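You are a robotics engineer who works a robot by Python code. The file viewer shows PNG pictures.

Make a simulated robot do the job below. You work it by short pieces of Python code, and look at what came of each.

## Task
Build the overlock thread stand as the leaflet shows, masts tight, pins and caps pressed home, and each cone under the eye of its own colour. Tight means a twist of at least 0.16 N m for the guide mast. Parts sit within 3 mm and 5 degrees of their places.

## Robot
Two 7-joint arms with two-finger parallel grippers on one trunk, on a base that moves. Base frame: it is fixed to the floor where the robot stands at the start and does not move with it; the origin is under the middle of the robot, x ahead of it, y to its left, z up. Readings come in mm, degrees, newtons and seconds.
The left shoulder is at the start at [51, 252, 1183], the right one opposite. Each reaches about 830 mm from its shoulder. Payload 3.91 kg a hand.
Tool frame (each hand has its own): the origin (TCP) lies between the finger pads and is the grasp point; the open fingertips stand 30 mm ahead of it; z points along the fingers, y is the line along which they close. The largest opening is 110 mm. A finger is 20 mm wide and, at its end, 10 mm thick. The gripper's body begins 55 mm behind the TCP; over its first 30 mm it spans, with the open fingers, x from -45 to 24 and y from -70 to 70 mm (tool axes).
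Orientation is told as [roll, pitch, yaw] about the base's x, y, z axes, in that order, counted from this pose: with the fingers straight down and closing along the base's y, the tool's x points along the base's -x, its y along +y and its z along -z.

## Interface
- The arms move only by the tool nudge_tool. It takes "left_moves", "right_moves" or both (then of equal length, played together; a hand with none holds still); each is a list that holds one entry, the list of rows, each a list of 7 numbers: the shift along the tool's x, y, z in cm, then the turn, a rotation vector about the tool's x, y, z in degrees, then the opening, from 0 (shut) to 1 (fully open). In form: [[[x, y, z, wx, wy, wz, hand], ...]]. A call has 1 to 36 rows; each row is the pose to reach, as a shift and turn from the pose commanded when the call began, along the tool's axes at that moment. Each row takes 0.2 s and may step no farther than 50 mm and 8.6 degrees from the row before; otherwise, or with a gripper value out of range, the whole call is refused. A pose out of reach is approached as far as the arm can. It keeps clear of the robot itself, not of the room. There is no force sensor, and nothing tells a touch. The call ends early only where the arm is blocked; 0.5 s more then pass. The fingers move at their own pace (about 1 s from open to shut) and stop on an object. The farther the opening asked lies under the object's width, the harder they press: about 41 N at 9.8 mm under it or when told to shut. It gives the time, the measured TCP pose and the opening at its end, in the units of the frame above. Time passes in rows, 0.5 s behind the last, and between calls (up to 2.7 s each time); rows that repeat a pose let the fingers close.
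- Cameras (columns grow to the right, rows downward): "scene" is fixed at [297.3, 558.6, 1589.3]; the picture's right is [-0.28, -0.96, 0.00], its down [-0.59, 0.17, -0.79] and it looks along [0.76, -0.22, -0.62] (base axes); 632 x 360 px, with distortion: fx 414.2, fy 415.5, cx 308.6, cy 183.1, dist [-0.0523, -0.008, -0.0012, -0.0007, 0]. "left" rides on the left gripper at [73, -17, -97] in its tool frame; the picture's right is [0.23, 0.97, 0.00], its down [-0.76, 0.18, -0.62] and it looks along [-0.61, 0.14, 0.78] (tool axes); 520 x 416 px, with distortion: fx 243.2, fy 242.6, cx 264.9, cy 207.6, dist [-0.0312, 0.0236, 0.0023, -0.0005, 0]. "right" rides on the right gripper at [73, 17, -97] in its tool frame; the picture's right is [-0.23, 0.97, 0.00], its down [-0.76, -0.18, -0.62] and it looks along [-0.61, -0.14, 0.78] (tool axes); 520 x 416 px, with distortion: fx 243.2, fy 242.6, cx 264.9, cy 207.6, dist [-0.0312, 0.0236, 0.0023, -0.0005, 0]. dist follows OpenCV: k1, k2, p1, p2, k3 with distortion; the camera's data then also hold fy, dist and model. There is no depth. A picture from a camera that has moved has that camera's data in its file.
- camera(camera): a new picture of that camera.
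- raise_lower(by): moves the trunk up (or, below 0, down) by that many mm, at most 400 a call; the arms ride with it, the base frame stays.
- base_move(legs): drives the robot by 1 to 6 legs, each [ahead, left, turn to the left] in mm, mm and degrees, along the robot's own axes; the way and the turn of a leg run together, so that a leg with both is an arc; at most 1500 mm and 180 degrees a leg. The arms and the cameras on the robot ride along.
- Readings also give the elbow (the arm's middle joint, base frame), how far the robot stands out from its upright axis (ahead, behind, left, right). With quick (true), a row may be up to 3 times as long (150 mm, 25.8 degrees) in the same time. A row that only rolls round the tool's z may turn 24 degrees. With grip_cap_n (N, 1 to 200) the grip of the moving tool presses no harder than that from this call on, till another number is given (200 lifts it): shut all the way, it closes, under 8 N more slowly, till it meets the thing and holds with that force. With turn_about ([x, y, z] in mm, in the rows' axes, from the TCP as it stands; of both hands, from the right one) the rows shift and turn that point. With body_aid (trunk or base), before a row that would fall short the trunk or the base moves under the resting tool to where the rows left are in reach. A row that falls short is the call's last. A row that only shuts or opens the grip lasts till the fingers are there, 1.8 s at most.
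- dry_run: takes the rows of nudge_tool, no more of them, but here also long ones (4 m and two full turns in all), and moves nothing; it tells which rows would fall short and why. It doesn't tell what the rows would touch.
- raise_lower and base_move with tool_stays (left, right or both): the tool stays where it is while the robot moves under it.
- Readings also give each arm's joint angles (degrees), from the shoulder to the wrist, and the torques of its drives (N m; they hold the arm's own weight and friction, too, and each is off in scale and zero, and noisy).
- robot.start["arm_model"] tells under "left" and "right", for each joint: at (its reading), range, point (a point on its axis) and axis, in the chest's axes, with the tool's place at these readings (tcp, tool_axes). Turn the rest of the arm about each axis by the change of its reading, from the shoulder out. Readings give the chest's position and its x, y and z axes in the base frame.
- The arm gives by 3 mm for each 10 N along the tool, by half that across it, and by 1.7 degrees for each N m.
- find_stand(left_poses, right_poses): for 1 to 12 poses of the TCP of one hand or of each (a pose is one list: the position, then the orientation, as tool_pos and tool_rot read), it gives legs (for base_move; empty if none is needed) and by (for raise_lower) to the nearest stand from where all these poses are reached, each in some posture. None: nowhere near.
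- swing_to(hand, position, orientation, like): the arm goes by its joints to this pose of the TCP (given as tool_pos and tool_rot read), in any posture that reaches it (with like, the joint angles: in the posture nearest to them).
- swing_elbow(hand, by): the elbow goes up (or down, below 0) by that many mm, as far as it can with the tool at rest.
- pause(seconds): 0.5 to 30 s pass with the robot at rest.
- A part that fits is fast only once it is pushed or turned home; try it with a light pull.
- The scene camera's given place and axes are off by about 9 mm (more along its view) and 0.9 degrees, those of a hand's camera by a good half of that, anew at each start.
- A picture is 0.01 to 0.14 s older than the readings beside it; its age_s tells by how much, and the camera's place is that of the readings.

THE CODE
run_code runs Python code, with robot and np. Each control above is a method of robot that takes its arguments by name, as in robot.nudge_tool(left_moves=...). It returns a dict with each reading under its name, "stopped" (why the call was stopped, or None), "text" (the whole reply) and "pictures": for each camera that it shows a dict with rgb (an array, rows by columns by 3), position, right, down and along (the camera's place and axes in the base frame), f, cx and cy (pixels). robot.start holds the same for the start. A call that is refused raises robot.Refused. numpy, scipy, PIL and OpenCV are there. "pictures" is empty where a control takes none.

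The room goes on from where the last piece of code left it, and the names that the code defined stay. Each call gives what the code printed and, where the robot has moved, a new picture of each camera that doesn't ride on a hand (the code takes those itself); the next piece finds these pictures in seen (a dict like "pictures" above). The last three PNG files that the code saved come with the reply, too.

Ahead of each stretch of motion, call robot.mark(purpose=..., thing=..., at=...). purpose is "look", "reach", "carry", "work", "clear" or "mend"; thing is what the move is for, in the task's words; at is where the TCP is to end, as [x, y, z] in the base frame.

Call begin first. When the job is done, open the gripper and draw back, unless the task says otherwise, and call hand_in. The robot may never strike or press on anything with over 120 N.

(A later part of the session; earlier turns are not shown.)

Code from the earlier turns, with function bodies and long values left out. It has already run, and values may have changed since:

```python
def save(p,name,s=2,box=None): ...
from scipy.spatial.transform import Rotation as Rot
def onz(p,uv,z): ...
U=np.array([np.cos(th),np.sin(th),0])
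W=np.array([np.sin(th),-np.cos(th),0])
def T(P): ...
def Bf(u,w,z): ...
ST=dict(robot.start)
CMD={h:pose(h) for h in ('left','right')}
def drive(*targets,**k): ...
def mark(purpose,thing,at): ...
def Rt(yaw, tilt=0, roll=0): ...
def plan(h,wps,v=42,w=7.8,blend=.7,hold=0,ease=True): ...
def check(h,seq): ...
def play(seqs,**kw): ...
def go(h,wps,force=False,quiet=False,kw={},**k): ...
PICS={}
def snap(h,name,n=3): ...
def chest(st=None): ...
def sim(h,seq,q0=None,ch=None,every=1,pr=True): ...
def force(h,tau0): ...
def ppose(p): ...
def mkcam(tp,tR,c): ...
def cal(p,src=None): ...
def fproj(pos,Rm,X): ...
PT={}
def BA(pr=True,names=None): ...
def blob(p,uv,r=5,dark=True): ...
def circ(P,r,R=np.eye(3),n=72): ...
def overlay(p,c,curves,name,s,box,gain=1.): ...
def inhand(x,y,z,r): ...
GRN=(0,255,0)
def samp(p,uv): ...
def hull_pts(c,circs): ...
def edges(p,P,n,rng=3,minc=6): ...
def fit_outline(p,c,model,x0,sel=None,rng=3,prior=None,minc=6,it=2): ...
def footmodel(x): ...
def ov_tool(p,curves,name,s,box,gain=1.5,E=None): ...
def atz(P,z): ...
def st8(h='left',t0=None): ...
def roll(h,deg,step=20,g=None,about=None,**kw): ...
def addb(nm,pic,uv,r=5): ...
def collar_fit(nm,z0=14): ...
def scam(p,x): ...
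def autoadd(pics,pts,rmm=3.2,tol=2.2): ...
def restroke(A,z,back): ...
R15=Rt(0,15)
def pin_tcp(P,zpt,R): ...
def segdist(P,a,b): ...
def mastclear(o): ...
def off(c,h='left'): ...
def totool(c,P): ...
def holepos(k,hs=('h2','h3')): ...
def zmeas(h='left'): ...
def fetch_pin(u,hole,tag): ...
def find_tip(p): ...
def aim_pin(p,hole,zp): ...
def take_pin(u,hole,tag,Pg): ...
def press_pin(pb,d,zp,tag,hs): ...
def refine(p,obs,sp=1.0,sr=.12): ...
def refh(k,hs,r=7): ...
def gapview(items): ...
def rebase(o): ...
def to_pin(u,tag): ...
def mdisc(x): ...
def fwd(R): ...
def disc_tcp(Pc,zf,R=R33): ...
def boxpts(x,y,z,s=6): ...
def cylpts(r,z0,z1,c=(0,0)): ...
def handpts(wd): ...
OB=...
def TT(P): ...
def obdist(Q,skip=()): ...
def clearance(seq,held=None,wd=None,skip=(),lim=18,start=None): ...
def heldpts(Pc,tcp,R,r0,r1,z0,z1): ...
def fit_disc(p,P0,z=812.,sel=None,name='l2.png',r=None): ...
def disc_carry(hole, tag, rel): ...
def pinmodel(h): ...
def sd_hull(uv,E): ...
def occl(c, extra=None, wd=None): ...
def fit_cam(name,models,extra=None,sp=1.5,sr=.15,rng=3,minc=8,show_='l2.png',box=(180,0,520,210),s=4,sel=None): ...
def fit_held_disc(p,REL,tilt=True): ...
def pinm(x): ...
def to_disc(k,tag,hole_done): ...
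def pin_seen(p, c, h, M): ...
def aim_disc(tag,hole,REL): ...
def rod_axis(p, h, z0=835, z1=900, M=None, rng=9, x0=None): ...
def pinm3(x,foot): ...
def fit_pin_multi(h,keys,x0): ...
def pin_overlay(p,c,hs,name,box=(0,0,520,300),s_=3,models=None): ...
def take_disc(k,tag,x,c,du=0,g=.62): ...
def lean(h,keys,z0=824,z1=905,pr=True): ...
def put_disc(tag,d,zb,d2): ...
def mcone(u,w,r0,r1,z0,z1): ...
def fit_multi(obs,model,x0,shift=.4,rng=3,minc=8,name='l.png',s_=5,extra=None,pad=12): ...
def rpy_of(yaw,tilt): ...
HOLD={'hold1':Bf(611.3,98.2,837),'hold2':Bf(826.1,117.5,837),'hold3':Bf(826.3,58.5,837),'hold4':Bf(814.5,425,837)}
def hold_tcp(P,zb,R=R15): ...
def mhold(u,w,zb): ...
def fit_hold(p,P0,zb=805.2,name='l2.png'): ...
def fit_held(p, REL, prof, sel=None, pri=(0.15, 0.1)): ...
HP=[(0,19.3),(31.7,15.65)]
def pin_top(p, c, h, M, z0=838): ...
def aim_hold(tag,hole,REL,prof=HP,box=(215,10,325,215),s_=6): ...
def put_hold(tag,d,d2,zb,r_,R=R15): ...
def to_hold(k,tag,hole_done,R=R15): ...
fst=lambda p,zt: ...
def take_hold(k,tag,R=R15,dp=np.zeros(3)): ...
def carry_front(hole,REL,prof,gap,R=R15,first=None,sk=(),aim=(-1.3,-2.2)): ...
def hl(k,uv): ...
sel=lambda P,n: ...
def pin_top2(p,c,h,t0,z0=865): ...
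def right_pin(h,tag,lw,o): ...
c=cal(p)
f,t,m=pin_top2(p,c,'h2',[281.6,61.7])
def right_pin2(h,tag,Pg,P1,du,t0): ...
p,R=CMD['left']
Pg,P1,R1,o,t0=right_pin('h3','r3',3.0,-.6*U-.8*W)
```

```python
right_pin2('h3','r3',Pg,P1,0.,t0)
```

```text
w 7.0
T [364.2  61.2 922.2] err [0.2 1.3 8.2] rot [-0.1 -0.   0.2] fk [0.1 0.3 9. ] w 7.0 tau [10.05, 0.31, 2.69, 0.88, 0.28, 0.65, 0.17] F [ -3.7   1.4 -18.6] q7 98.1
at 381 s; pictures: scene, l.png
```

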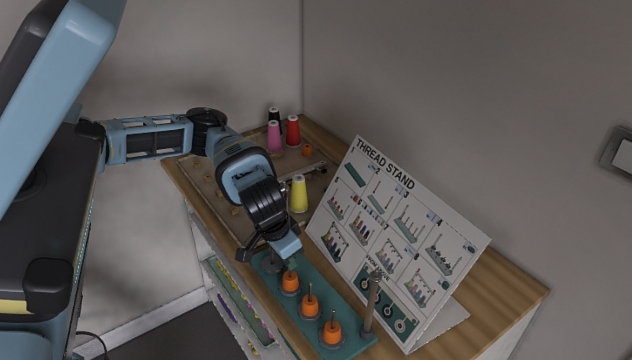

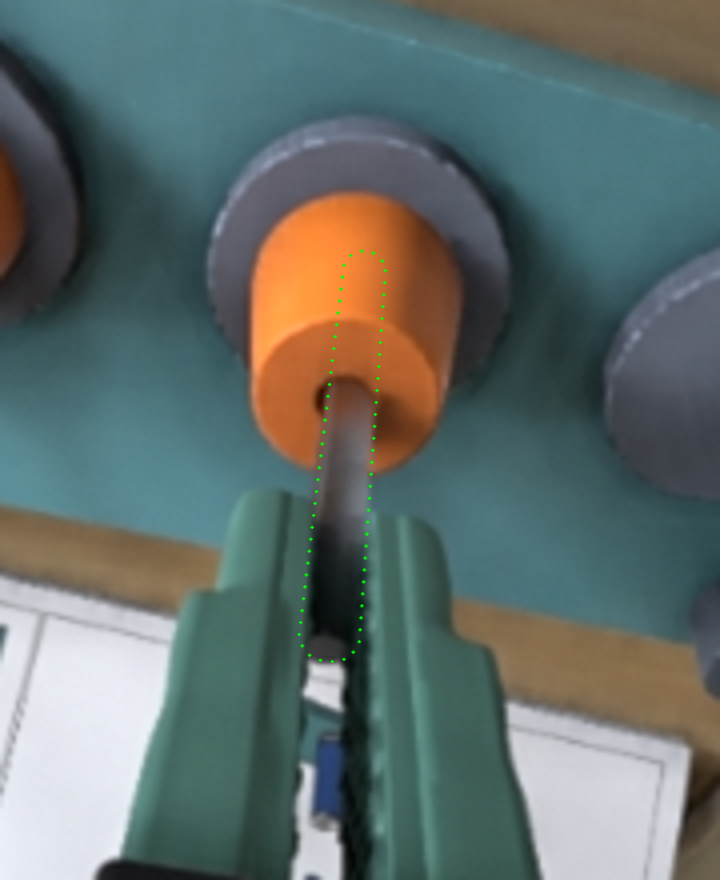

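```python
CP=[(0,27.6),(105.5,17.1)]
CONE={}
for k,obs in [('red',['s372','s324','s308']),('pink',['s372','s324','d2a','d1c']),('black',['d4a','d3a','d2a']),('yellow',['o1f','d4f','d3f','s372']),('green',['d1a','d2a'])]:
    try:
        x=fit_multi(obs,lambda x:mcone(x[0],x[1],27.6,17.1,804,909.6),OB[k][:2],name=None if k not in('red','black') else ('l.png' if k=='red' else 'l2.png'),s_=5,rng=2.5,shift=1.); CONE[k]=x; print(k)
    except Exception as e: print(k,e)
```

```text
fit [905.2 426.1] res 0.18 shifts [[-0.0, -0.0, -0.1], [0.0, 0.0, -0.1], [-0.0, 0.0, -0.1]]
red
fit [903.2 348.2] res 0.18 shifts [[-0.3, 0.5, -0.7], [-0.4, 0.4, -0.8], [0.9, -0.9, 0.5], [-0.3, -0.1, 0.6]]
pink
fit [986.  401.8] res 0.17 shifts [[-0.2, -0.1, -0.1], [-0.3, -0.4, -0.4], [0.5, 0.5, 0.0]]
black
fit [603.1 249.2] res 0.19 shifts [[0.6, 0.2, 0.9], [0.2, -0.2, 0.6], [-0.2, -0.4, 0.5], [-0.6, 0.5, -1.0]]
yellow
fit [579.2 424.5] res 0.17 shifts [[-0.0, -0.1, -0.9], [0.0, 0.1, -0.2]]
green
at 381 s; pictures: l.png, l2.png
```

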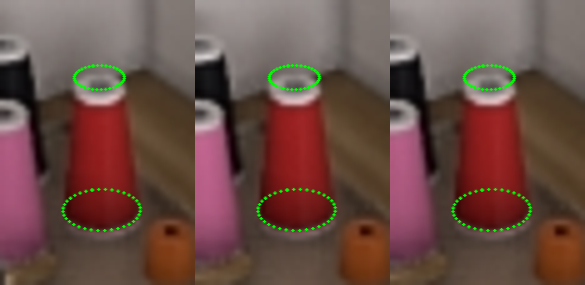

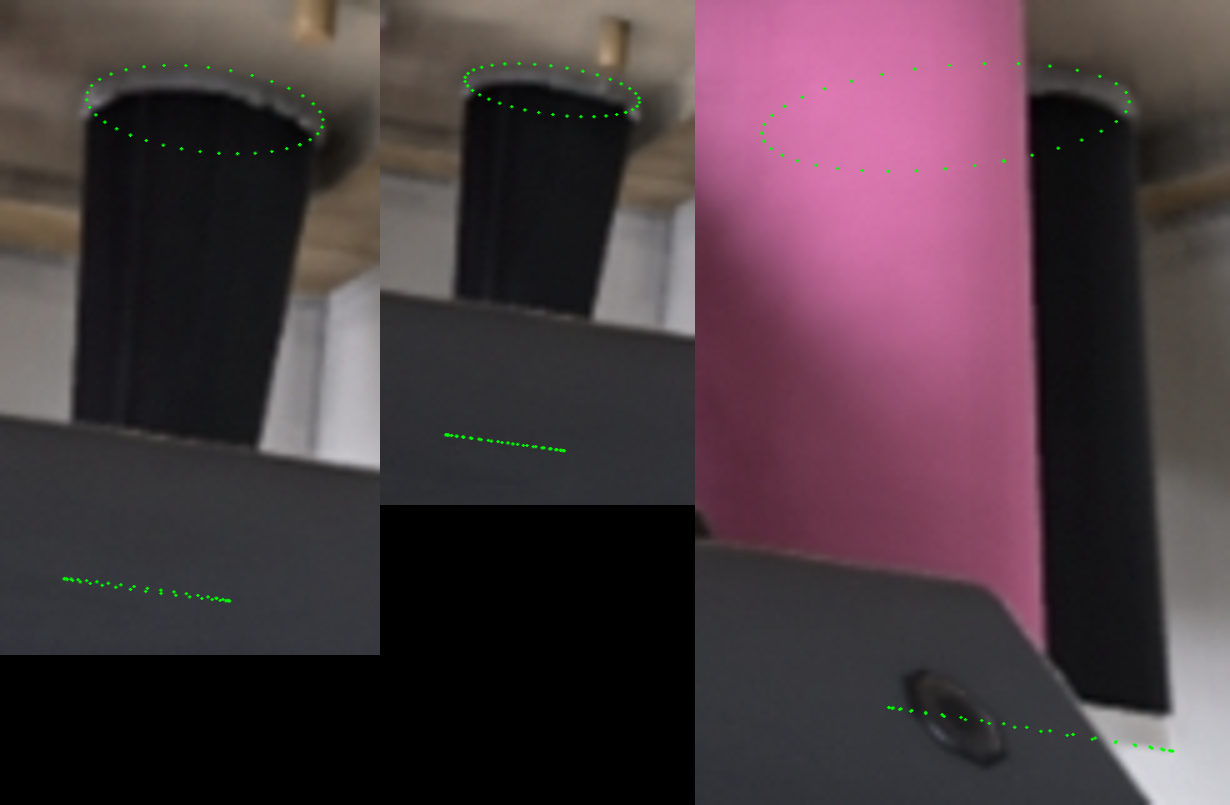

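```python
CONE.update(red=np.array([900.5,422.5]),blue=np.array([608.8,171.7]))
for k,v in CONE.items(): OB[k]=(v[0],v[1],28,17.5,803,910)
for yaw in (0,20,30,40,50):
    R=Rt(yaw,15); Pg=hold_tcp(HOLD['hold4'],805.3,R); print(yaw,end=' '); clearance([(Pg,R,.47)],start=(Pg+[0,0,40],R,.47),lim=25)
cp,cR=chest(); CH2=(cp+40*U+100*W,cR); q0=np.array(ST['left_joint angles'])
def simw(wl,start,q0,ch,pr=False,**k):
    sv=CMD['left']; CMD['left']=start; seq=plan('left',wl,**k); CMD['left']=sv
    o=sim('left',seq,q0=q0,ch=ch,pr=pr); Q=np.array([x[0] for x in o]); print('e %.1f'%max(x[1] for x in o),'mast',round(mastclear(o)),'elbow u',round(max(T(x[2][3])[0] for x in o)),'qmin',Q.min(0).round(),'qmax',Q.max(0).round()); return seq,o
R40=Rt(40,15); Pg=hold_tcp(HOLD['hold4'],805.3,R40)
_,o=simw([(Bf(560,75,975),R15),(Bf(772,319,965),R40)],CMD['left'],q0,None)
_,o=simw([(Pg,R40)],(Bf(812,419,965),R40),o[-1][0],CH2)
Ph=Bf(443,59,990)
seq,o=simw([(Pg+[0,0,50],R40),(Bf(750,340,960),Rt(32,15)),(Bf(600,165,990),Rt(15,15)),(Bf(530,88,992),Rt(6,15)),(Bf(485,62,992),R15),(Ph,R15),(Bf(444,60,869),R15)],(Pg,R40),o[-1][0],CH2,blend=.6)
clearance(seq,held=heldpts(HOLD['hold4'],Pg,R40,19.5,16,805,837),wd=33,start=(Pg,R40,0),skip=('hold4',))
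for k in ('black','pink'):
    R=Rt(28,18); Pc=Bf(*CONE[k],0); Pk=atz(Pc,895)
    _,o2=simw([(Bf(450,58,975),R15),(Bf(485,62,985),R15),(Bf(530,88,990),R15),(Bf(620,170,985),R15),(Pk+[0,0,80],R),(Pk,R)],(Bf(444,60,869),R15),o[-1][0],CH2)
    _,o3=simw([(Pk+[0,0,130],R),(Bf(620,170,1030),R15),(Bf(530,80,1030),R15),(Bf(485,60,1030),R15),(Bf(204,62,1030),R15),(Bf(204,62,916),R15)],(Pk,R),o2[-1][0],CH2); print(T(o3[-1][2][3]))
```

```text
0 near: {'body-red': (-1.7, 0), 'fing-hold4': (7.3, 0), 'fing-red': (17.3, 0), 'body-pink': (17.4, 0)}
20 near: {'body-red': (2.2, 0), 'fing-hold4': (7.5, 0), 'fing-red': (18.4, 0), 'body-pink': (20.9, 0)}
30 near: {'body-red': (4.7, 0), 'fing-hold4': (7.7, 0), 'fing-red': (22.3, 0)}
40 near: {'fing-hold4': (7.8, 0), 'body-red': (13.5, 0)}
50 near: {'fing-hold4': (7.7, 0), 'body-red': (24.0, 0)}
e 0.0 mast 133 elbow u 873 qmin [ 94.  36. -83.  61.  60. -95.  61.] qmax [100.  73. -75. 129.  71. -83.  97.]
e 0.0 mast 345 elbow u 856 qmin [ 89.  55. -77.  52.  70. -81.  61.] qmax [ 98.  59. -76.  60.  70. -70.  61.]
e 0.0 mast 102 elbow u 912 qmin [  88.   35.  -92.   55.   51. -106.   61.] qmax [ 99.  72. -75. 141.  73. -72. 116.]
near: {'held-Dh4': (-1.3, 18), 'held-plate': (6.8, 18), 'held-pin4': (8.9, 17), 'fing-pin4': (9.6, 16), 'fing-Dh4': (11.9, 18), 'body-pin4': (12.7, 18), 'fing-colL': (13.6, 12), 'body-pin3': (14.1, 18), 'body-red': (16.0, 0), 'fing-mastL': (16.4, 12)}
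e 0.0 mast 108 elbow u 957 qmin [  90.   36.  -90.   40.   54. -104.   23.] qmax [ 99.  86. -75. 142.  82. -63. 116.]
e 0.0 mast 99 elbow u 956 qmin [  93.   -5.  -93.   42.   66. -106.   23.] qmax [110.  85. -74. 142.  81. -66. 119.]
[ 500.6   95.8 1118.7]
e 0.0 mast 108 elbow u 956 qmin [  89.   36.  -90.   77.   54. -104.   49.] qmax [ 99.  85. -76. 142.  75. -64. 116.]
e 0.0 mast 96 elbow u 955 qmin [  91.   -5.  -92.   78.   65. -107.   48.] qmax [110.  85. -73. 142.  81. -67. 119.]
[ 500.9   95.3 1115.5]
at 381 s; pictures: none, as the robot has not moved
```

```python
R45=Rt(45,15); Pg=hold_tcp(HOLD['hold4'],805.3,R45); du,dw=38,88
p,R=CMD['left']; mark('clear','pin',p+[0,0,55]); play({'left':[(p+[0,0,7.5],R,0),(p+[0,0,7.5],R,.3)]})
p,R=CMD['left']; Pe=atz(Pg-du*U-dw*W,962)
wl=[(atz(p,962),R15,.34,25),(Bf(410,56,976),R15),(Bf(490,60,976),Rt(3,15),.45),(Bf(570,105,974),Rt(14,15),.5),(Pe,R45,.5)]
clearance(plan('left',wl,blend=.55))
mark('reach','orange holder',Pg); go('left',wl,blend=.55,quiet=True); st8(); print(T(ST['right_elbow']))
x0,y0,hd0=ST['robot x, y, heading']; r0=T([x0,y0,0])
drive((r0[0]+du,r0[1]+dw,hd0))
```

```text
near: {'body-tipL': (9.2, 7), 'fing-pin3': (9.9, 1), 'fing-mastL': (16.9, 6), 'fing-colL': (17.4, 6)}
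T [773.9 333.3 960.6] err [ 1.6  0.6 -1.4] rot [-0.1  0.4 -0.1] fk [ 2.   0.3 -0. ] w 54.9 tau [17.64, 3.9, 6.43, 1.82, -0.24, 0.07, 0.11] F  q7 62.3
[-104.4 -586.9 1005.4]
legs [[70.2 65.3  0. ]]
robot [ 444.6 -332.6] heading -91.3 chest [ 432.1 -302.  1186.2] pitch -0.4 out [638.0, 280.0, 635.0, 616.0] travel [-438.0, 76.0] t 387.1
left T [813.5 419.7 961.3] rpy [ -0.2 -14.9 -26.3] w 54.9 err(T) [0. 0. 0.] rot [0. 0. 0.] elb [ 839.1   84.1 1145.9] q [ 99.8  56.3 -73.1  54.5  67.6 -84.1  62.4]
right T [ -45.5 -146.3  884.8] rpy [  0.  -14.8 -70.8] w 78.9 err(T) [0. 0. 0.] rot [0. 0. 0.] elb [ -64.6 -497.3 1007. ] q [  1.5  56.9  15.4 133.1  59.1 -89.8   8.2]
at 387 s; pictures: scene
```

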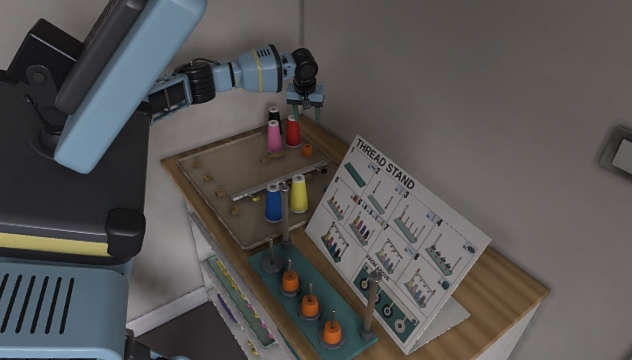

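```python
p=snap('left','o4z'); x,c=fit_hold(p,HOLD['hold4']); HOLD['hold4']=Bf(x[0],x[1],837); OB['hold4']=(x[0],x[1],19.5,16,804,837)
pin_overlay(p,c,None,'l.png',(0,0,520,416),2.5,[mcone(*CONE[k],27.6,17.1,804,909.6) for k in ('red','pink','black')])
Pg=hold_tcp(HOLD['hold4'],805.3,R45); clearance([(Pg,R45,.47)],lim=25)
```

```text
holder [815.4 424.9 804.4] 0.14 tcp [812.9 420.  961.4]
near: {'fing-hold4': (8.1, 0), 'body-red': (18.4, 0)}
at 387 s; pictures: l2.png, l.png
```

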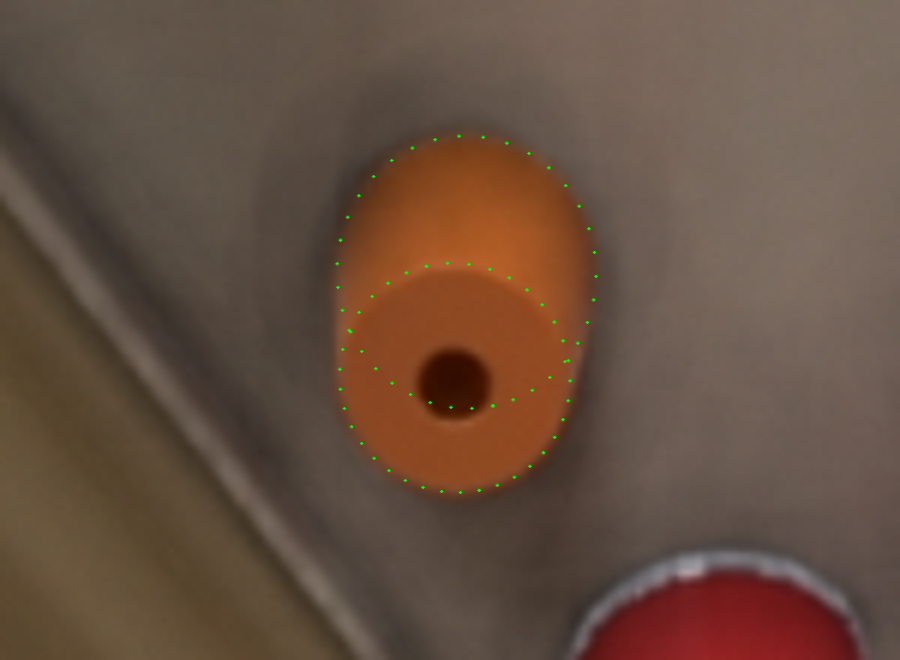

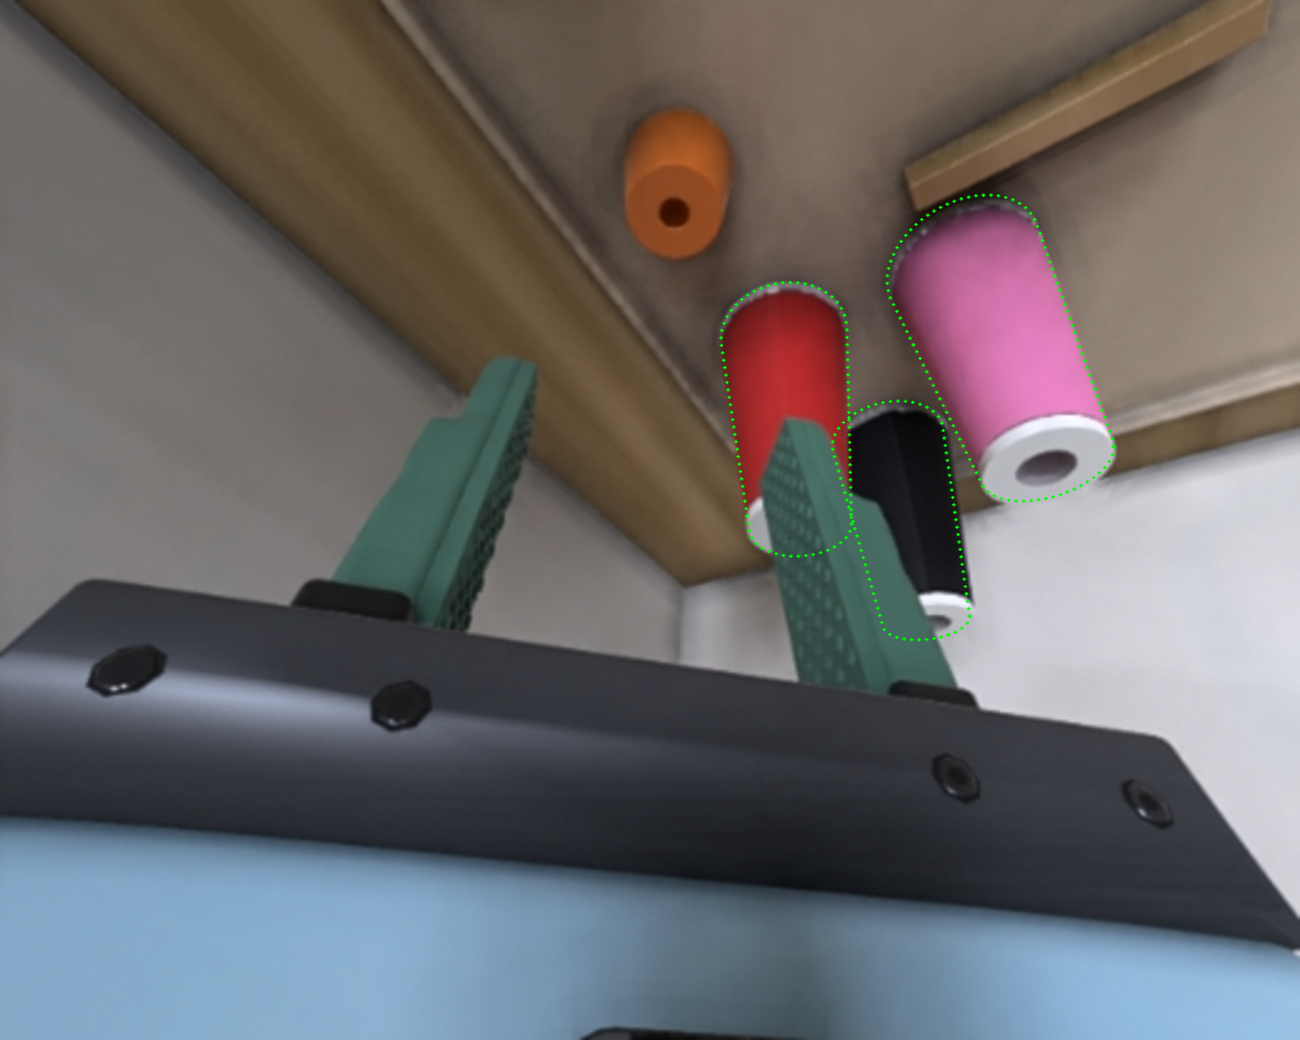

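```python
mark('reach','orange holder',Pg); go('left',[(Pg+[0,0,40],R45,.5,28)],quiet=True); st8()
RELf,RELh=take_hold('hold4','o4',R=R45); REL=.5*(RELh+RELf)
p,_=CMD['left']; rel=R15@REL; Ph=atz(PT['h4']-1.0*U+0*W,912.4+37)-rel
wl=[(p+[0,0,50],R45,None,24),(Bf(755,345,965),Rt(36,15)),(Bf(605,170,995),Rt(17,15)),(Bf(535,88,998),Rt(7,15)),(Bf(488,60,998),Rt(1,15)),(Ph,R15,None,25)]
seq=plan('left',wl,blend=.6); clearance(seq,held=heldpts(p+R45@REL,p,R45,19.5,16,805,837),wd=33); _=simw(wl,CMD['left'],ST['left_joint angles'],None,blend=.6); print(check('left',seq))
```

```text
T [809.4 421.6 888.1] err [-1.8  0.9 -1.7] rot [-0.1  0.2  0. ] fk [-1.8  0.3 -1.2] w 54.9 tau [18.14, 5.51, 5.94, 1.6, -0.08, 0.09, 0.1] F  q7 62.5
holder [814.8 424.8 803.8] 0.13 tcp [809.4 421.6 888.4]
T [811.2 419.7 850.9] err [-1.2  0.1 -0.3] rot [-0.1  0.3  0. ] fk [-0.2 -0.4 -0.8] w 50.2 tau [18.76, 6.34, 5.63, 1.78, -0.2, 0.01, 0.15] F [ 0.6 -0.5  1.4] q7 61.6
holder [813.5 424.4 805.8] 0.13 tcp [811.1 419.7 850.7]
holder-tcp [ -1.7   5.  -45. ]
width 32.7
held [-0.1 -0.1  0.   1.   0.6] 0.12 151
REL floor [ 6.6  0.  44.8] held [ 6.7 -0.  44.7] [-0.3 -0.  -1. ]
near: {'fing-colL': (14.4, 13)}
e 0.0 mast 163 elbow u 905 qmin [  90.   35.  -76.   48.   66. -109.   62.] qmax [ 98.  71. -70. 141.  73. -73. 114.]
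every row is in reach
at 390 s; pictures: scene, l3.png
```

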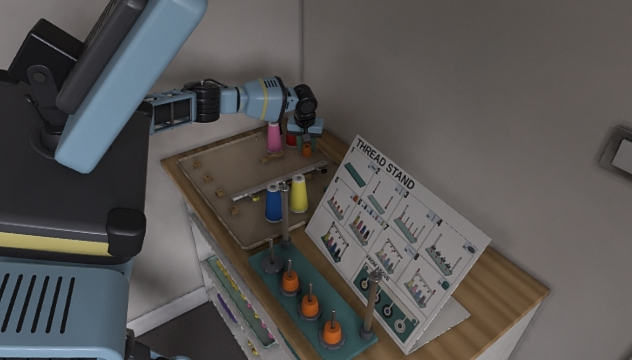

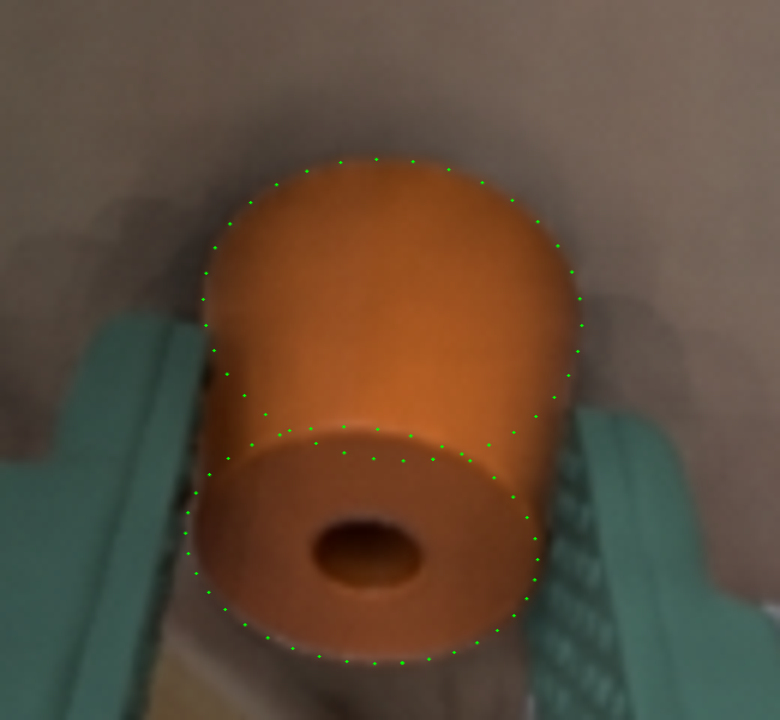

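```python
wl=[(p+[0,0,50],R45,None,24),(Bf(755,345,965),Rt(36,15)),(Bf(607,168,995),Rt(17,15)),(Bf(537,84,998),Rt(7,15),None,34),(Bf(488,59,998),Rt(1,15),None,30),(Ph,R15,None,25)]
mark('carry','orange holder',atz(Ph,870)); go('left',wl,blend=.6,quiet=True); st8()
d,d2,zb,r_=aim_hold('o4f','h4',REL); print(T(d)-T([0,0,0]),T(d2)-T([0,0,0]))
```

```text
T [441.9  62.  997.2] err [-1.6  1.3  2.9] rot [0.1 0.2 0.1] fk [-1.9  1.5  0.8] w 32.8 tau [14.66, 0.99, 7.29, 0.9, -0.2, -0.1, 0.07] F  q7 116.1
held [ 0.1 -0.4 -0.4  1.6 -0.4] 0.11 158
h4 disc [443.6  66.6] 0.22 top [442.2  65.1] 0.39
REL [ 7.2  0.1 45. ] bottom [441.7  66.7 951.8] tcp [441.8  62.1 997.1]
[ 0.6 -1.6  0. ] [1.4 1.5 0. ]
at 395 s; pictures: scene, l.png
```

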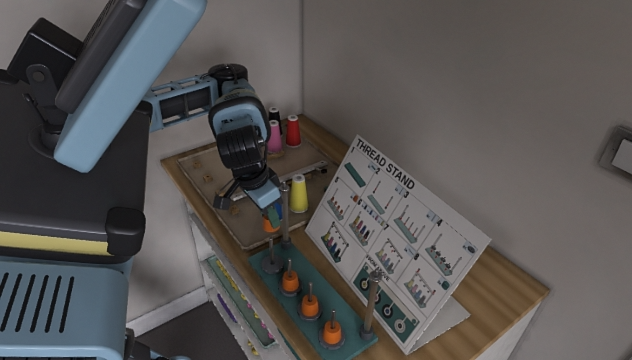

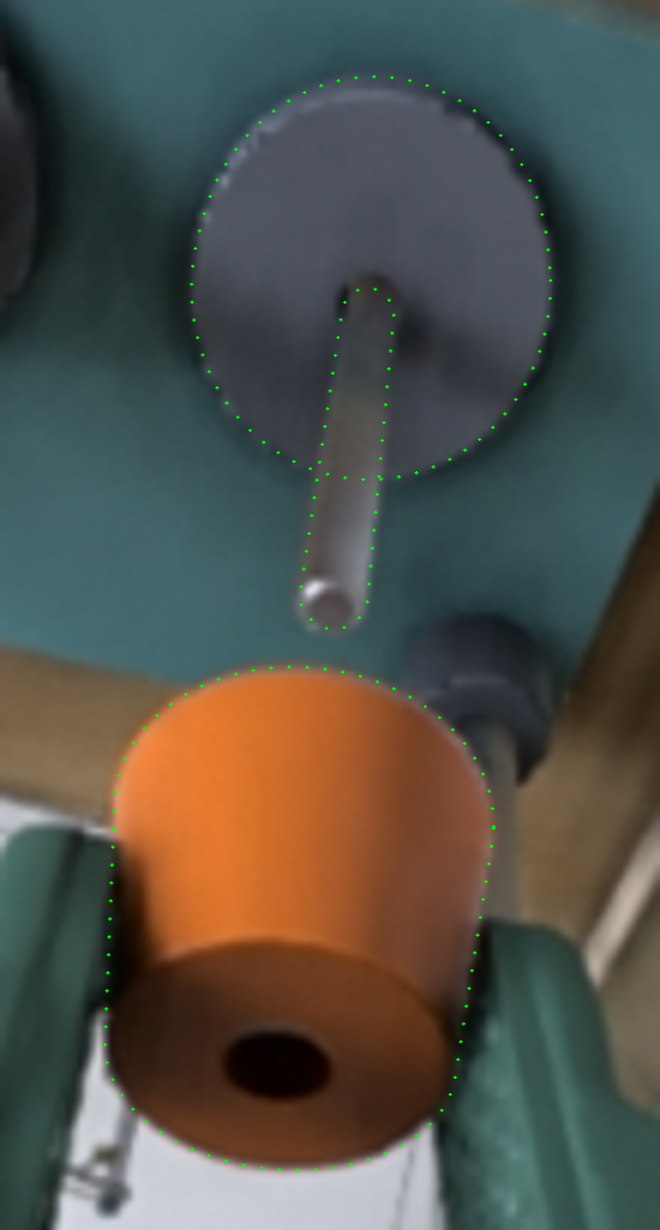

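```python
def disc_seen(p,c,h,M):
    u,w,_=T(PT[h]); sel=lambda P,n:~M[np.clip(P[:,1].round().astype(int),0,415),np.clip(P[:,0].round().astype(int),0,519)]&(P[:,1]>4)&(P[:,0]<515)&(P[:,0]>4)&(n[:,1]<.5)
    md=lambda y:[circ(Bf(y[0],y[1],824.8),27.8),circ(Bf(y[0],y[1],818.0),27.8)]
    f,res,E=fit_outline(p,c,md,[u,w+.5],sel=sel,rng=3,it=3); return f,res,md(f)
def put_hold2(tag,hole,d,fo,zb,r_,R=R15):
    Pi=CMD['left'][0]+d; z0=CMD['left'][0][2]; e0=zmeas()-z0; zseat=z0-(zb-825.4)
    mark('carry','orange holder',atz(Pi,zseat)); t0=np.array(ST['left_joint torques'])
    go('left',[(atz(Pi,z0-(zb-921)),R,None,10),(atz(Pi,z0-(zb-903)),R,None,4.5)],blend=0,quiet=True); st8(t0=t0)
    p=snap('left',tag+'g'); c=cal(p); e1=zmeas()-CMD['left'][0][2]; F=force('left',t0)
    r2,n_,mm=fit_held(p,r_,HP); print('e',round(e0,1),round(e1,1),'moved in hand',r2-r_)
    assert e1-e0<3.2 and F[2]>-8 and np.linalg.norm(r2-r_)<2.5, 'not on the pin'
    f,res,m=disc_seen(p,c,hole,occl(c,(np.concatenate(mm)-c['tp'])@c['tR'])); C=c['tp']+c['tR']@(.5*(r2+r_)); d2=Bf(*f,0)+fo-atz(C,0); print('disc',f,'holder',T(C),'d2',T(d2)-T([0,0,0]))
    assert np.linalg.norm(d2)<4.5
    zc=zseat+.5*(e0-e1)-.3; Pi=Pi+d2
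    go('left',[(atz(Pi,z0-(zb-892)),R,None,10),(atz(Pi,zc+13),R,None,22),(atz(Pi,zc),R,None,9)],blend=.3,quiet=True); st8(t0=t0)
    p=snap('left',tag+'h'); pin_overlay(p,cal(p),['h1','h2','h3','h4'],'l.png')
put_hold2('o4','h4',d+.3*U+.3*W,.6*U,zb,r_)
```

```text
T [444.6  60.  945. ] err [ 0.2  0.7 -0.5] rot [0.1 0.2 0.1] fk [-0.9 -0.1 -1.3] w 32.8 tau [14.85, 0.05, 6.86, 1.35, -0.28, -0.12, 0.1] F [-0.2 -0.1  0.3] q7 116.6
held [-0.  -0.1  0.   1.8 -0.6] 0.11 158
e 2.0 -0.8 moved in hand [ 0.1 -0.  -0. ]
disc [444.4  66.2] holder [444.2  64.8 899.5] d2 [0.8 1.4 0. ]
T [445.4  61.3 871.3] err [0.2 0.6 2.2] rot [0.  0.3 0.1] fk [-0.7  0.5  2.8] w 32.8 tau [11.54, 1.63, 4.78, 1.25, -0.08, 0.34, 0.04] F [-1.5  0.3 -9.3] q7 116.1
at 398 s; pictures: scene, l.png
```

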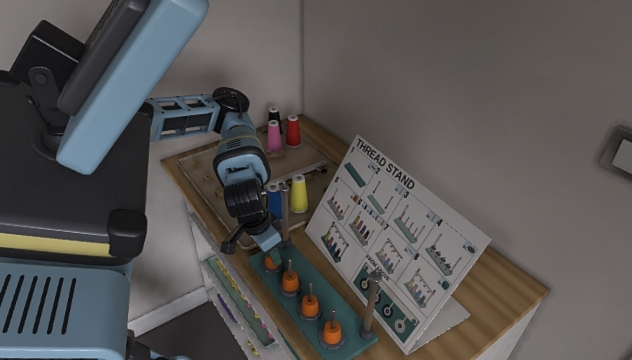

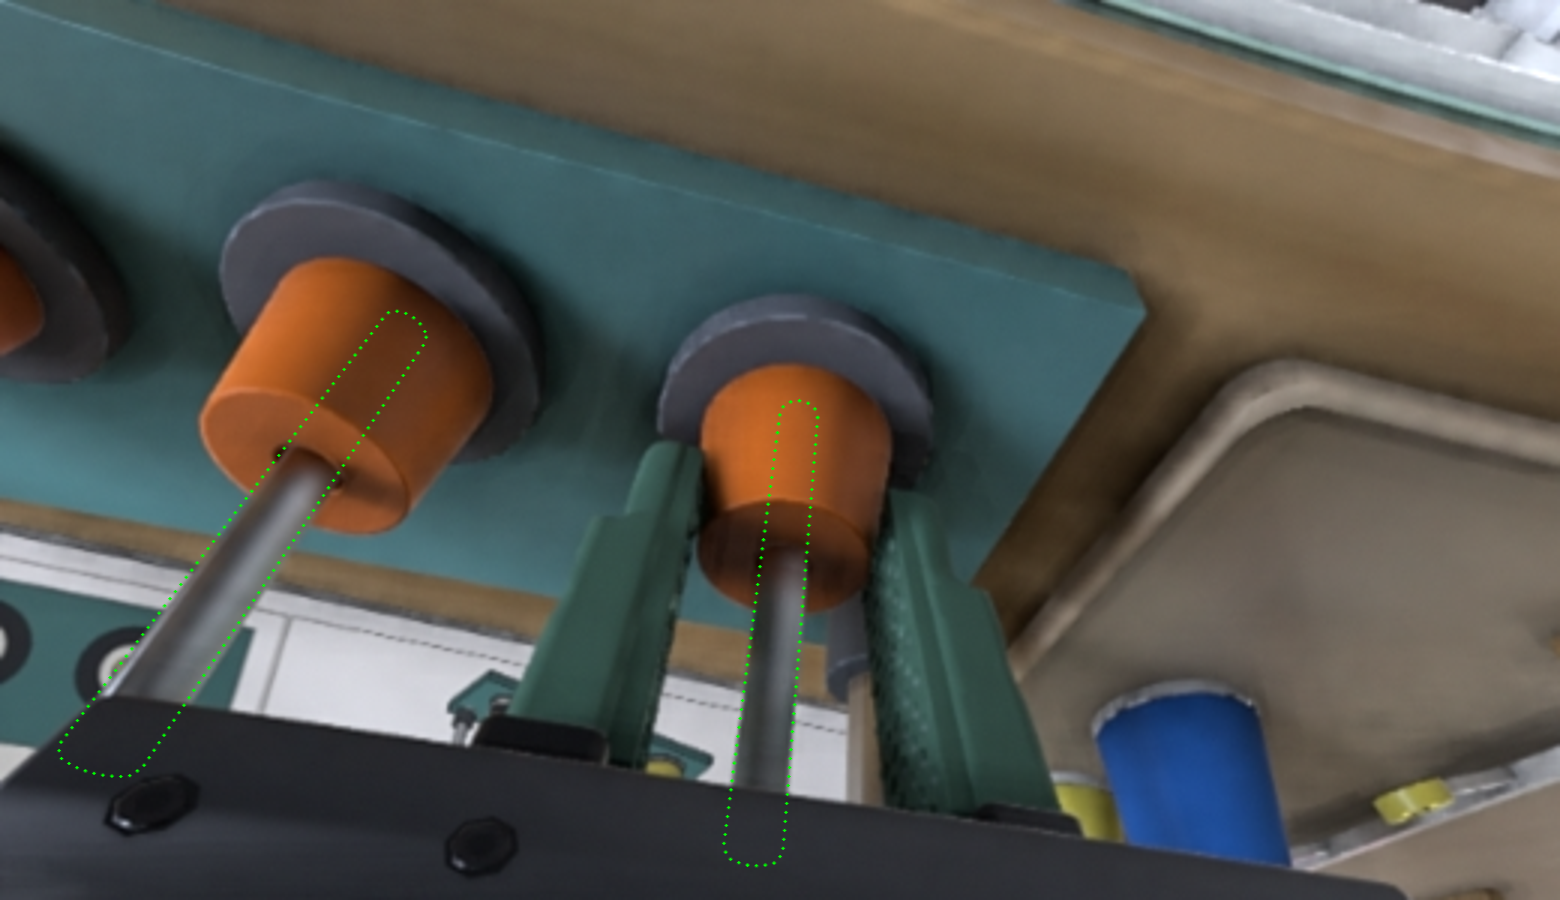

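```python
c=cal(PICS['d4a']); print([T(onz(c,np.array(q)/2,799)).round() for q in [(1035,232),(860,332),(735,402)]])
c=cal(PICS['o4z']); print([T(onz(c,np.array(q)/2.5,799)).round() for q in [(1295,432),(1120,472),(688,584),(300,262)]])
OB['Hh4']=(*T(PT['h4'])[:2],19.5,16,825,857.5)
def cone_tcp(P,zb,R): 
    tl=np.arcsin(np.linalg.norm(R[:2,2])); return atz(P-fwd(R)*(22*np.sin(tl)),zb+60+30*np.cos(tl))
Rk=Rt(45,21); Rp=Rt(0,21); Pc=Bf(*CONE['black'],0); Pg=cone_tcp(Pc,804.3,Rk); p,R=CMD['left']; up,wp,_=T(p)
wl=[(p+[0,0,28],R15,.47,24),(Bf(up,wp-3,958),R15,.47,38),(Bf(490,58,984),Rt(2,15),.5,34),(Bf(545,92,988),Rt(8,15),.55,34),(Bf(625,168,988),Rt(17,16),.6),(Pg+[0,0,88]-30*U-22*W,Rt(43,21),.62),(Pg+[0,0,68],Rk,.62,25)]
seq,o=simw(wl+[(Pg,Rk)],CMD['left'],ST['left_joint angles'],None,blend=.55); clearance(seq,start=(p,R,.47)); print(check('left',seq))
hd=heldpts(Pc,Pg,Rk,27.6,17.1,804.3,909.8)
Ph=cone_tcp(PT['h1'],825.4,Rp)
wl2=[(Pg+[0,0,60],Rk,0,24),(Pg+[0,0,128]-12*U-12*W,Rk),(Bf(880,310,1034),Rt(40,19)),(Bf(625,165,1034),Rt(20,14)),(Bf(545,84,1034),Rt(10,13),0,34),(Bf(485,56,1034),Rt(4,13),0,32),(Bf(300,57,1034),Rt(0,19)),(atz(Ph,1030)+10*U,Rp),(atz(Ph,985),Rp,0,25),(Ph,Rp)]
seq2,o2=simw(wl2,(Pg,Rk),o[-1][0],None,blend=.55); clearance(seq2,held=hd,wd=41,start=(Pg,Rk,0),skip=('black','Dh1','Hh1','plate')); print(check('left',seq+seq2))
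```

```text
[array([1077.,  223.,  799.]), array([1079.,  281.,  799.]), array([1079.,  366.,  799.])]
[array([1080.,  227.,  799.]), array([1076.,  299.,  799.]), array([1074.,  574.,  799.]), array([765., 587., 799.])]
e 0.0 mast 107 elbow u 947 qmin [ 97.  36. -98.  42.  56. -98.  46.] qmax [108.  83. -87. 141.  79. -62. 117.]
near: {'fing-Hh4': (-0.1, 0), 'fing-pin4': (10.6, 0), 'fing-red': (10.8, 22), 'fing-colL': (11.7, 6), 'fing-black': (12.0, 22), 'fing-mastL': (13.5, 6), 'fing-Dh4': (15.0, 0), 'body-pin4': (15.4, 0), 'body-pin3': (17.2, 0)}
every row is in reach
e 0.0 mast 122 elbow u 951 qmin [  98.   -6. -100.   43.   66. -101.   46.] qmax [117.  85. -83. 140.  86. -64. 121.]
near: {'held-pin1': (12.4, 30), 'fing-pin1': (14.4, 29)}
every row is in reach
at 398 s; pictures: scene
```

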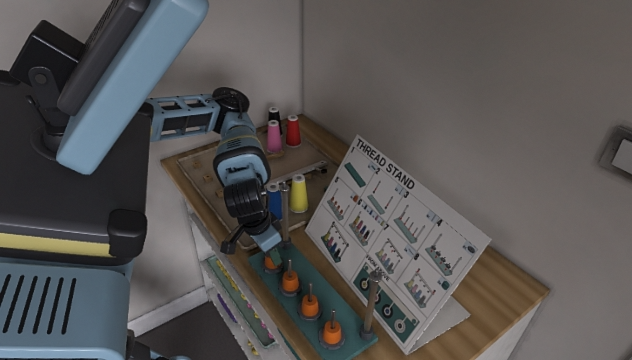

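```python
p,R=CMD['left']; mark('clear','orange holder',p+[0,0,100]); play({'left':[(p+[0,0,1.5],R,.47)]})
p,R=CMD['left']
wl=[(p+[0,0,28],R15,.47,24),(Bf(up,wp-4,960),R15,.47,38),(Bf(492,54,986),Rt(2,14),.47,32),(Bf(550,88,990),Rt(8,14),.47,32),(Bf(628,166,990),Rt(17,16),.5),(Pg+[0,0,88]-30*U-22*W,Rt(43,21),.56),(Pg+[0,0,68],Rk,.56,25)]
seq,o=simw(wl,CMD['left'],ST['left_joint angles'],None,blend=.55); clearance(seq+[(Pg,Rk,.54)])
mark('reach','black cone',Pg); go('left',wl,blend=.55,quiet=True); st8()
p=snap('left','k1a'); save(p,'l.png')
def fit_cone(p,k,name='l2.png',zb=804.3):
    c=cal(p); M=occl(c); sel=lambda P,n:~M[np.clip(P[:,1].round().astype(int),0,415),np.clip(P[:,0].round().astype(int),0,519)]&(P[:,1]>4)
    m=lambda y:mcone(y[0],y[1],27.6,17.1,y[2],y[2]+105.5)
    x,res,E=fit_outline(p,c,m,[*CONE[k],zb],sel=sel,rng=4,it=4,prior=lambda y:np.array([(y[2]-zb)*1.5])); print(k,x.round(2),round(res,2),len(E),'tcp',T(c['tp']))
    if name: overlay(p,c,[(q,GRN) for q in m(x)],name,5,(185,40,345,250),1.4)
    return x,c
x,c=fit_cone(p,'black')
```

```text
e 0.0 mast 108 elbow u 948 qmin [ 98.  36. -98.  47.  57. -99.  46.] qmax [108.  84. -86. 142.  76. -71. 117.]
near: {'fing-black': (7.6, 22), 'fing-Hh4': (7.7, 0), 'fing-red': (14.3, 22), 'fing-pin4': (15.3, 3), 'fing-Dh4': (16.5, 0), 'body-pin4': (16.8, 0)}
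T [980.3 396.  959.5] err [-0.1 -0.2 -0.8] rot [-0.1  0.  -0. ] fk [ 1.4 -0.3 -1.9] w 62.1 tau [14.56, 3.95, 5.82, 0.92, -0.16, 0.08, 0.13] F  q7 46.0
black [989.  402.4 801.8] 0.36 349 tcp [980.5 396.  959.1]
at 404 s; pictures: scene, l.png, l2.png
```

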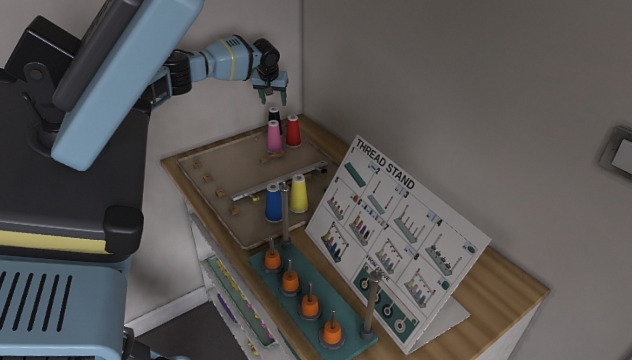

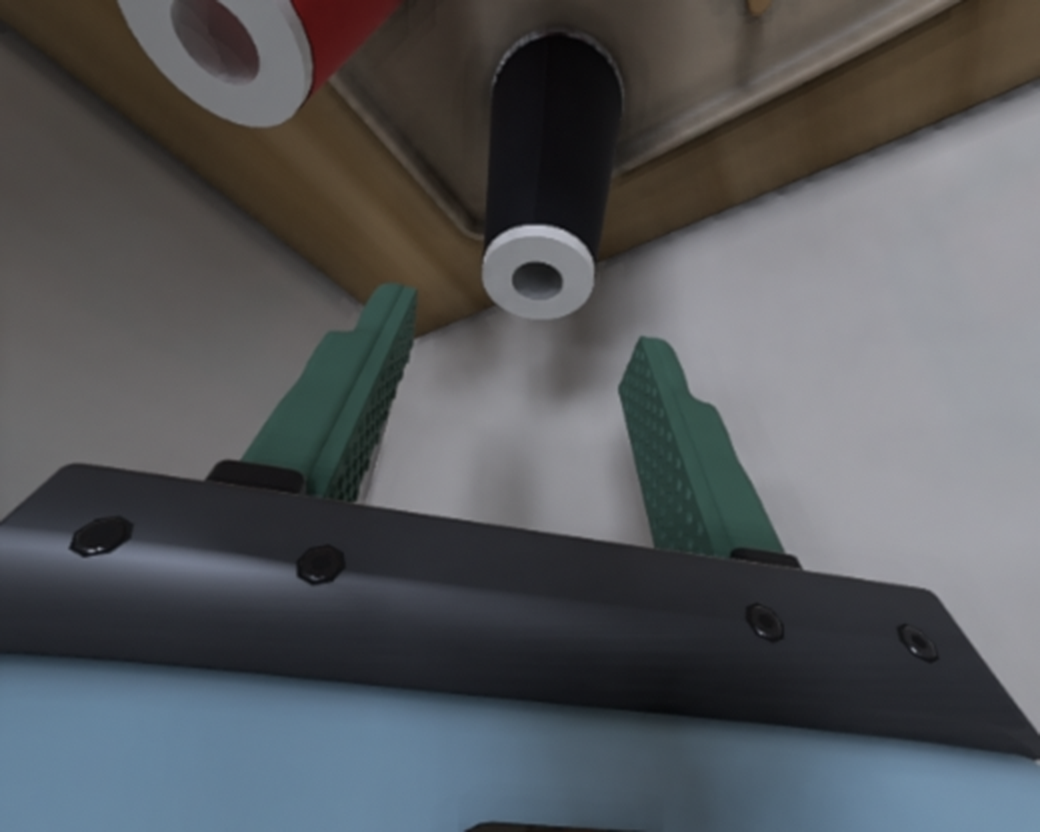

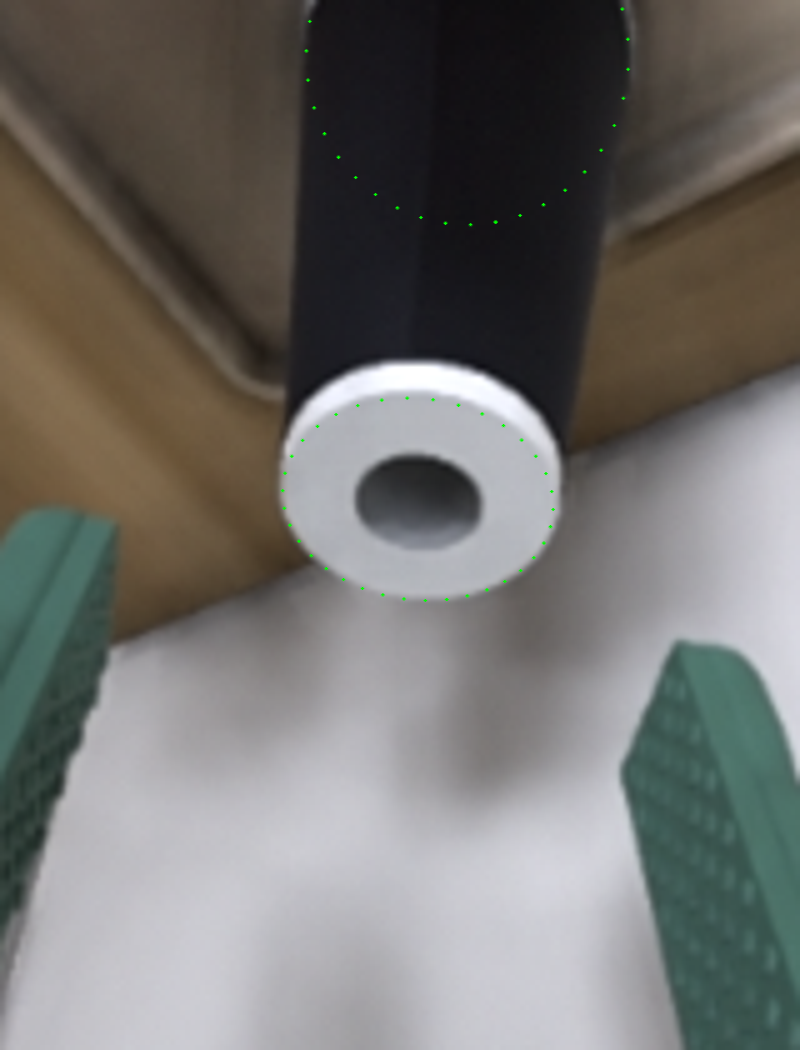

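```python
x=fit_multi(['k1a','d4a','d3a','o4z'],lambda x:[circ(Bf(x[0],x[1],x[2]),x[3]),circ(Bf(x[0],x[1],x[5]-5),x[4]+.3),circ(Bf(x[0],x[1],x[5]),x[4])],[986.3,401.8,807.5,26.8,17.2,909.6],name='l.png',s_=5,rng=2,shift=1.)
x=fit_multi(['o4z','d2a','d1c'],lambda x:[circ(Bf(x[0],x[1],x[2]),x[3]),circ(Bf(x[0],x[1],x[5]-5),x[4]+.3),circ(Bf(x[0],x[1],x[5]),x[4])],[903.2,348.2,807.5,26.8,17.2,909.6],name='l2.png',s_=4,rng=2,shift=1.)
```

```text
fit [985.5 399.8 810.6  26.7  16.9 910.5] res 0.08 shifts [[0.3, -0.0, 0.4], [-0.3, 0.1, -0.3], [-0.3, -0.3, -0.3], [0.3, 0.2, 0.3]]
fit [902.9 348.8 808.9  27.2  16.9 912.2] res 0.17 shifts [[-1.1, 0.0, -0.0], [0.9, -0.1, -0.4], [0.2, 0.1, 0.4]]
at 404 s; pictures: l.png, l2.png
```

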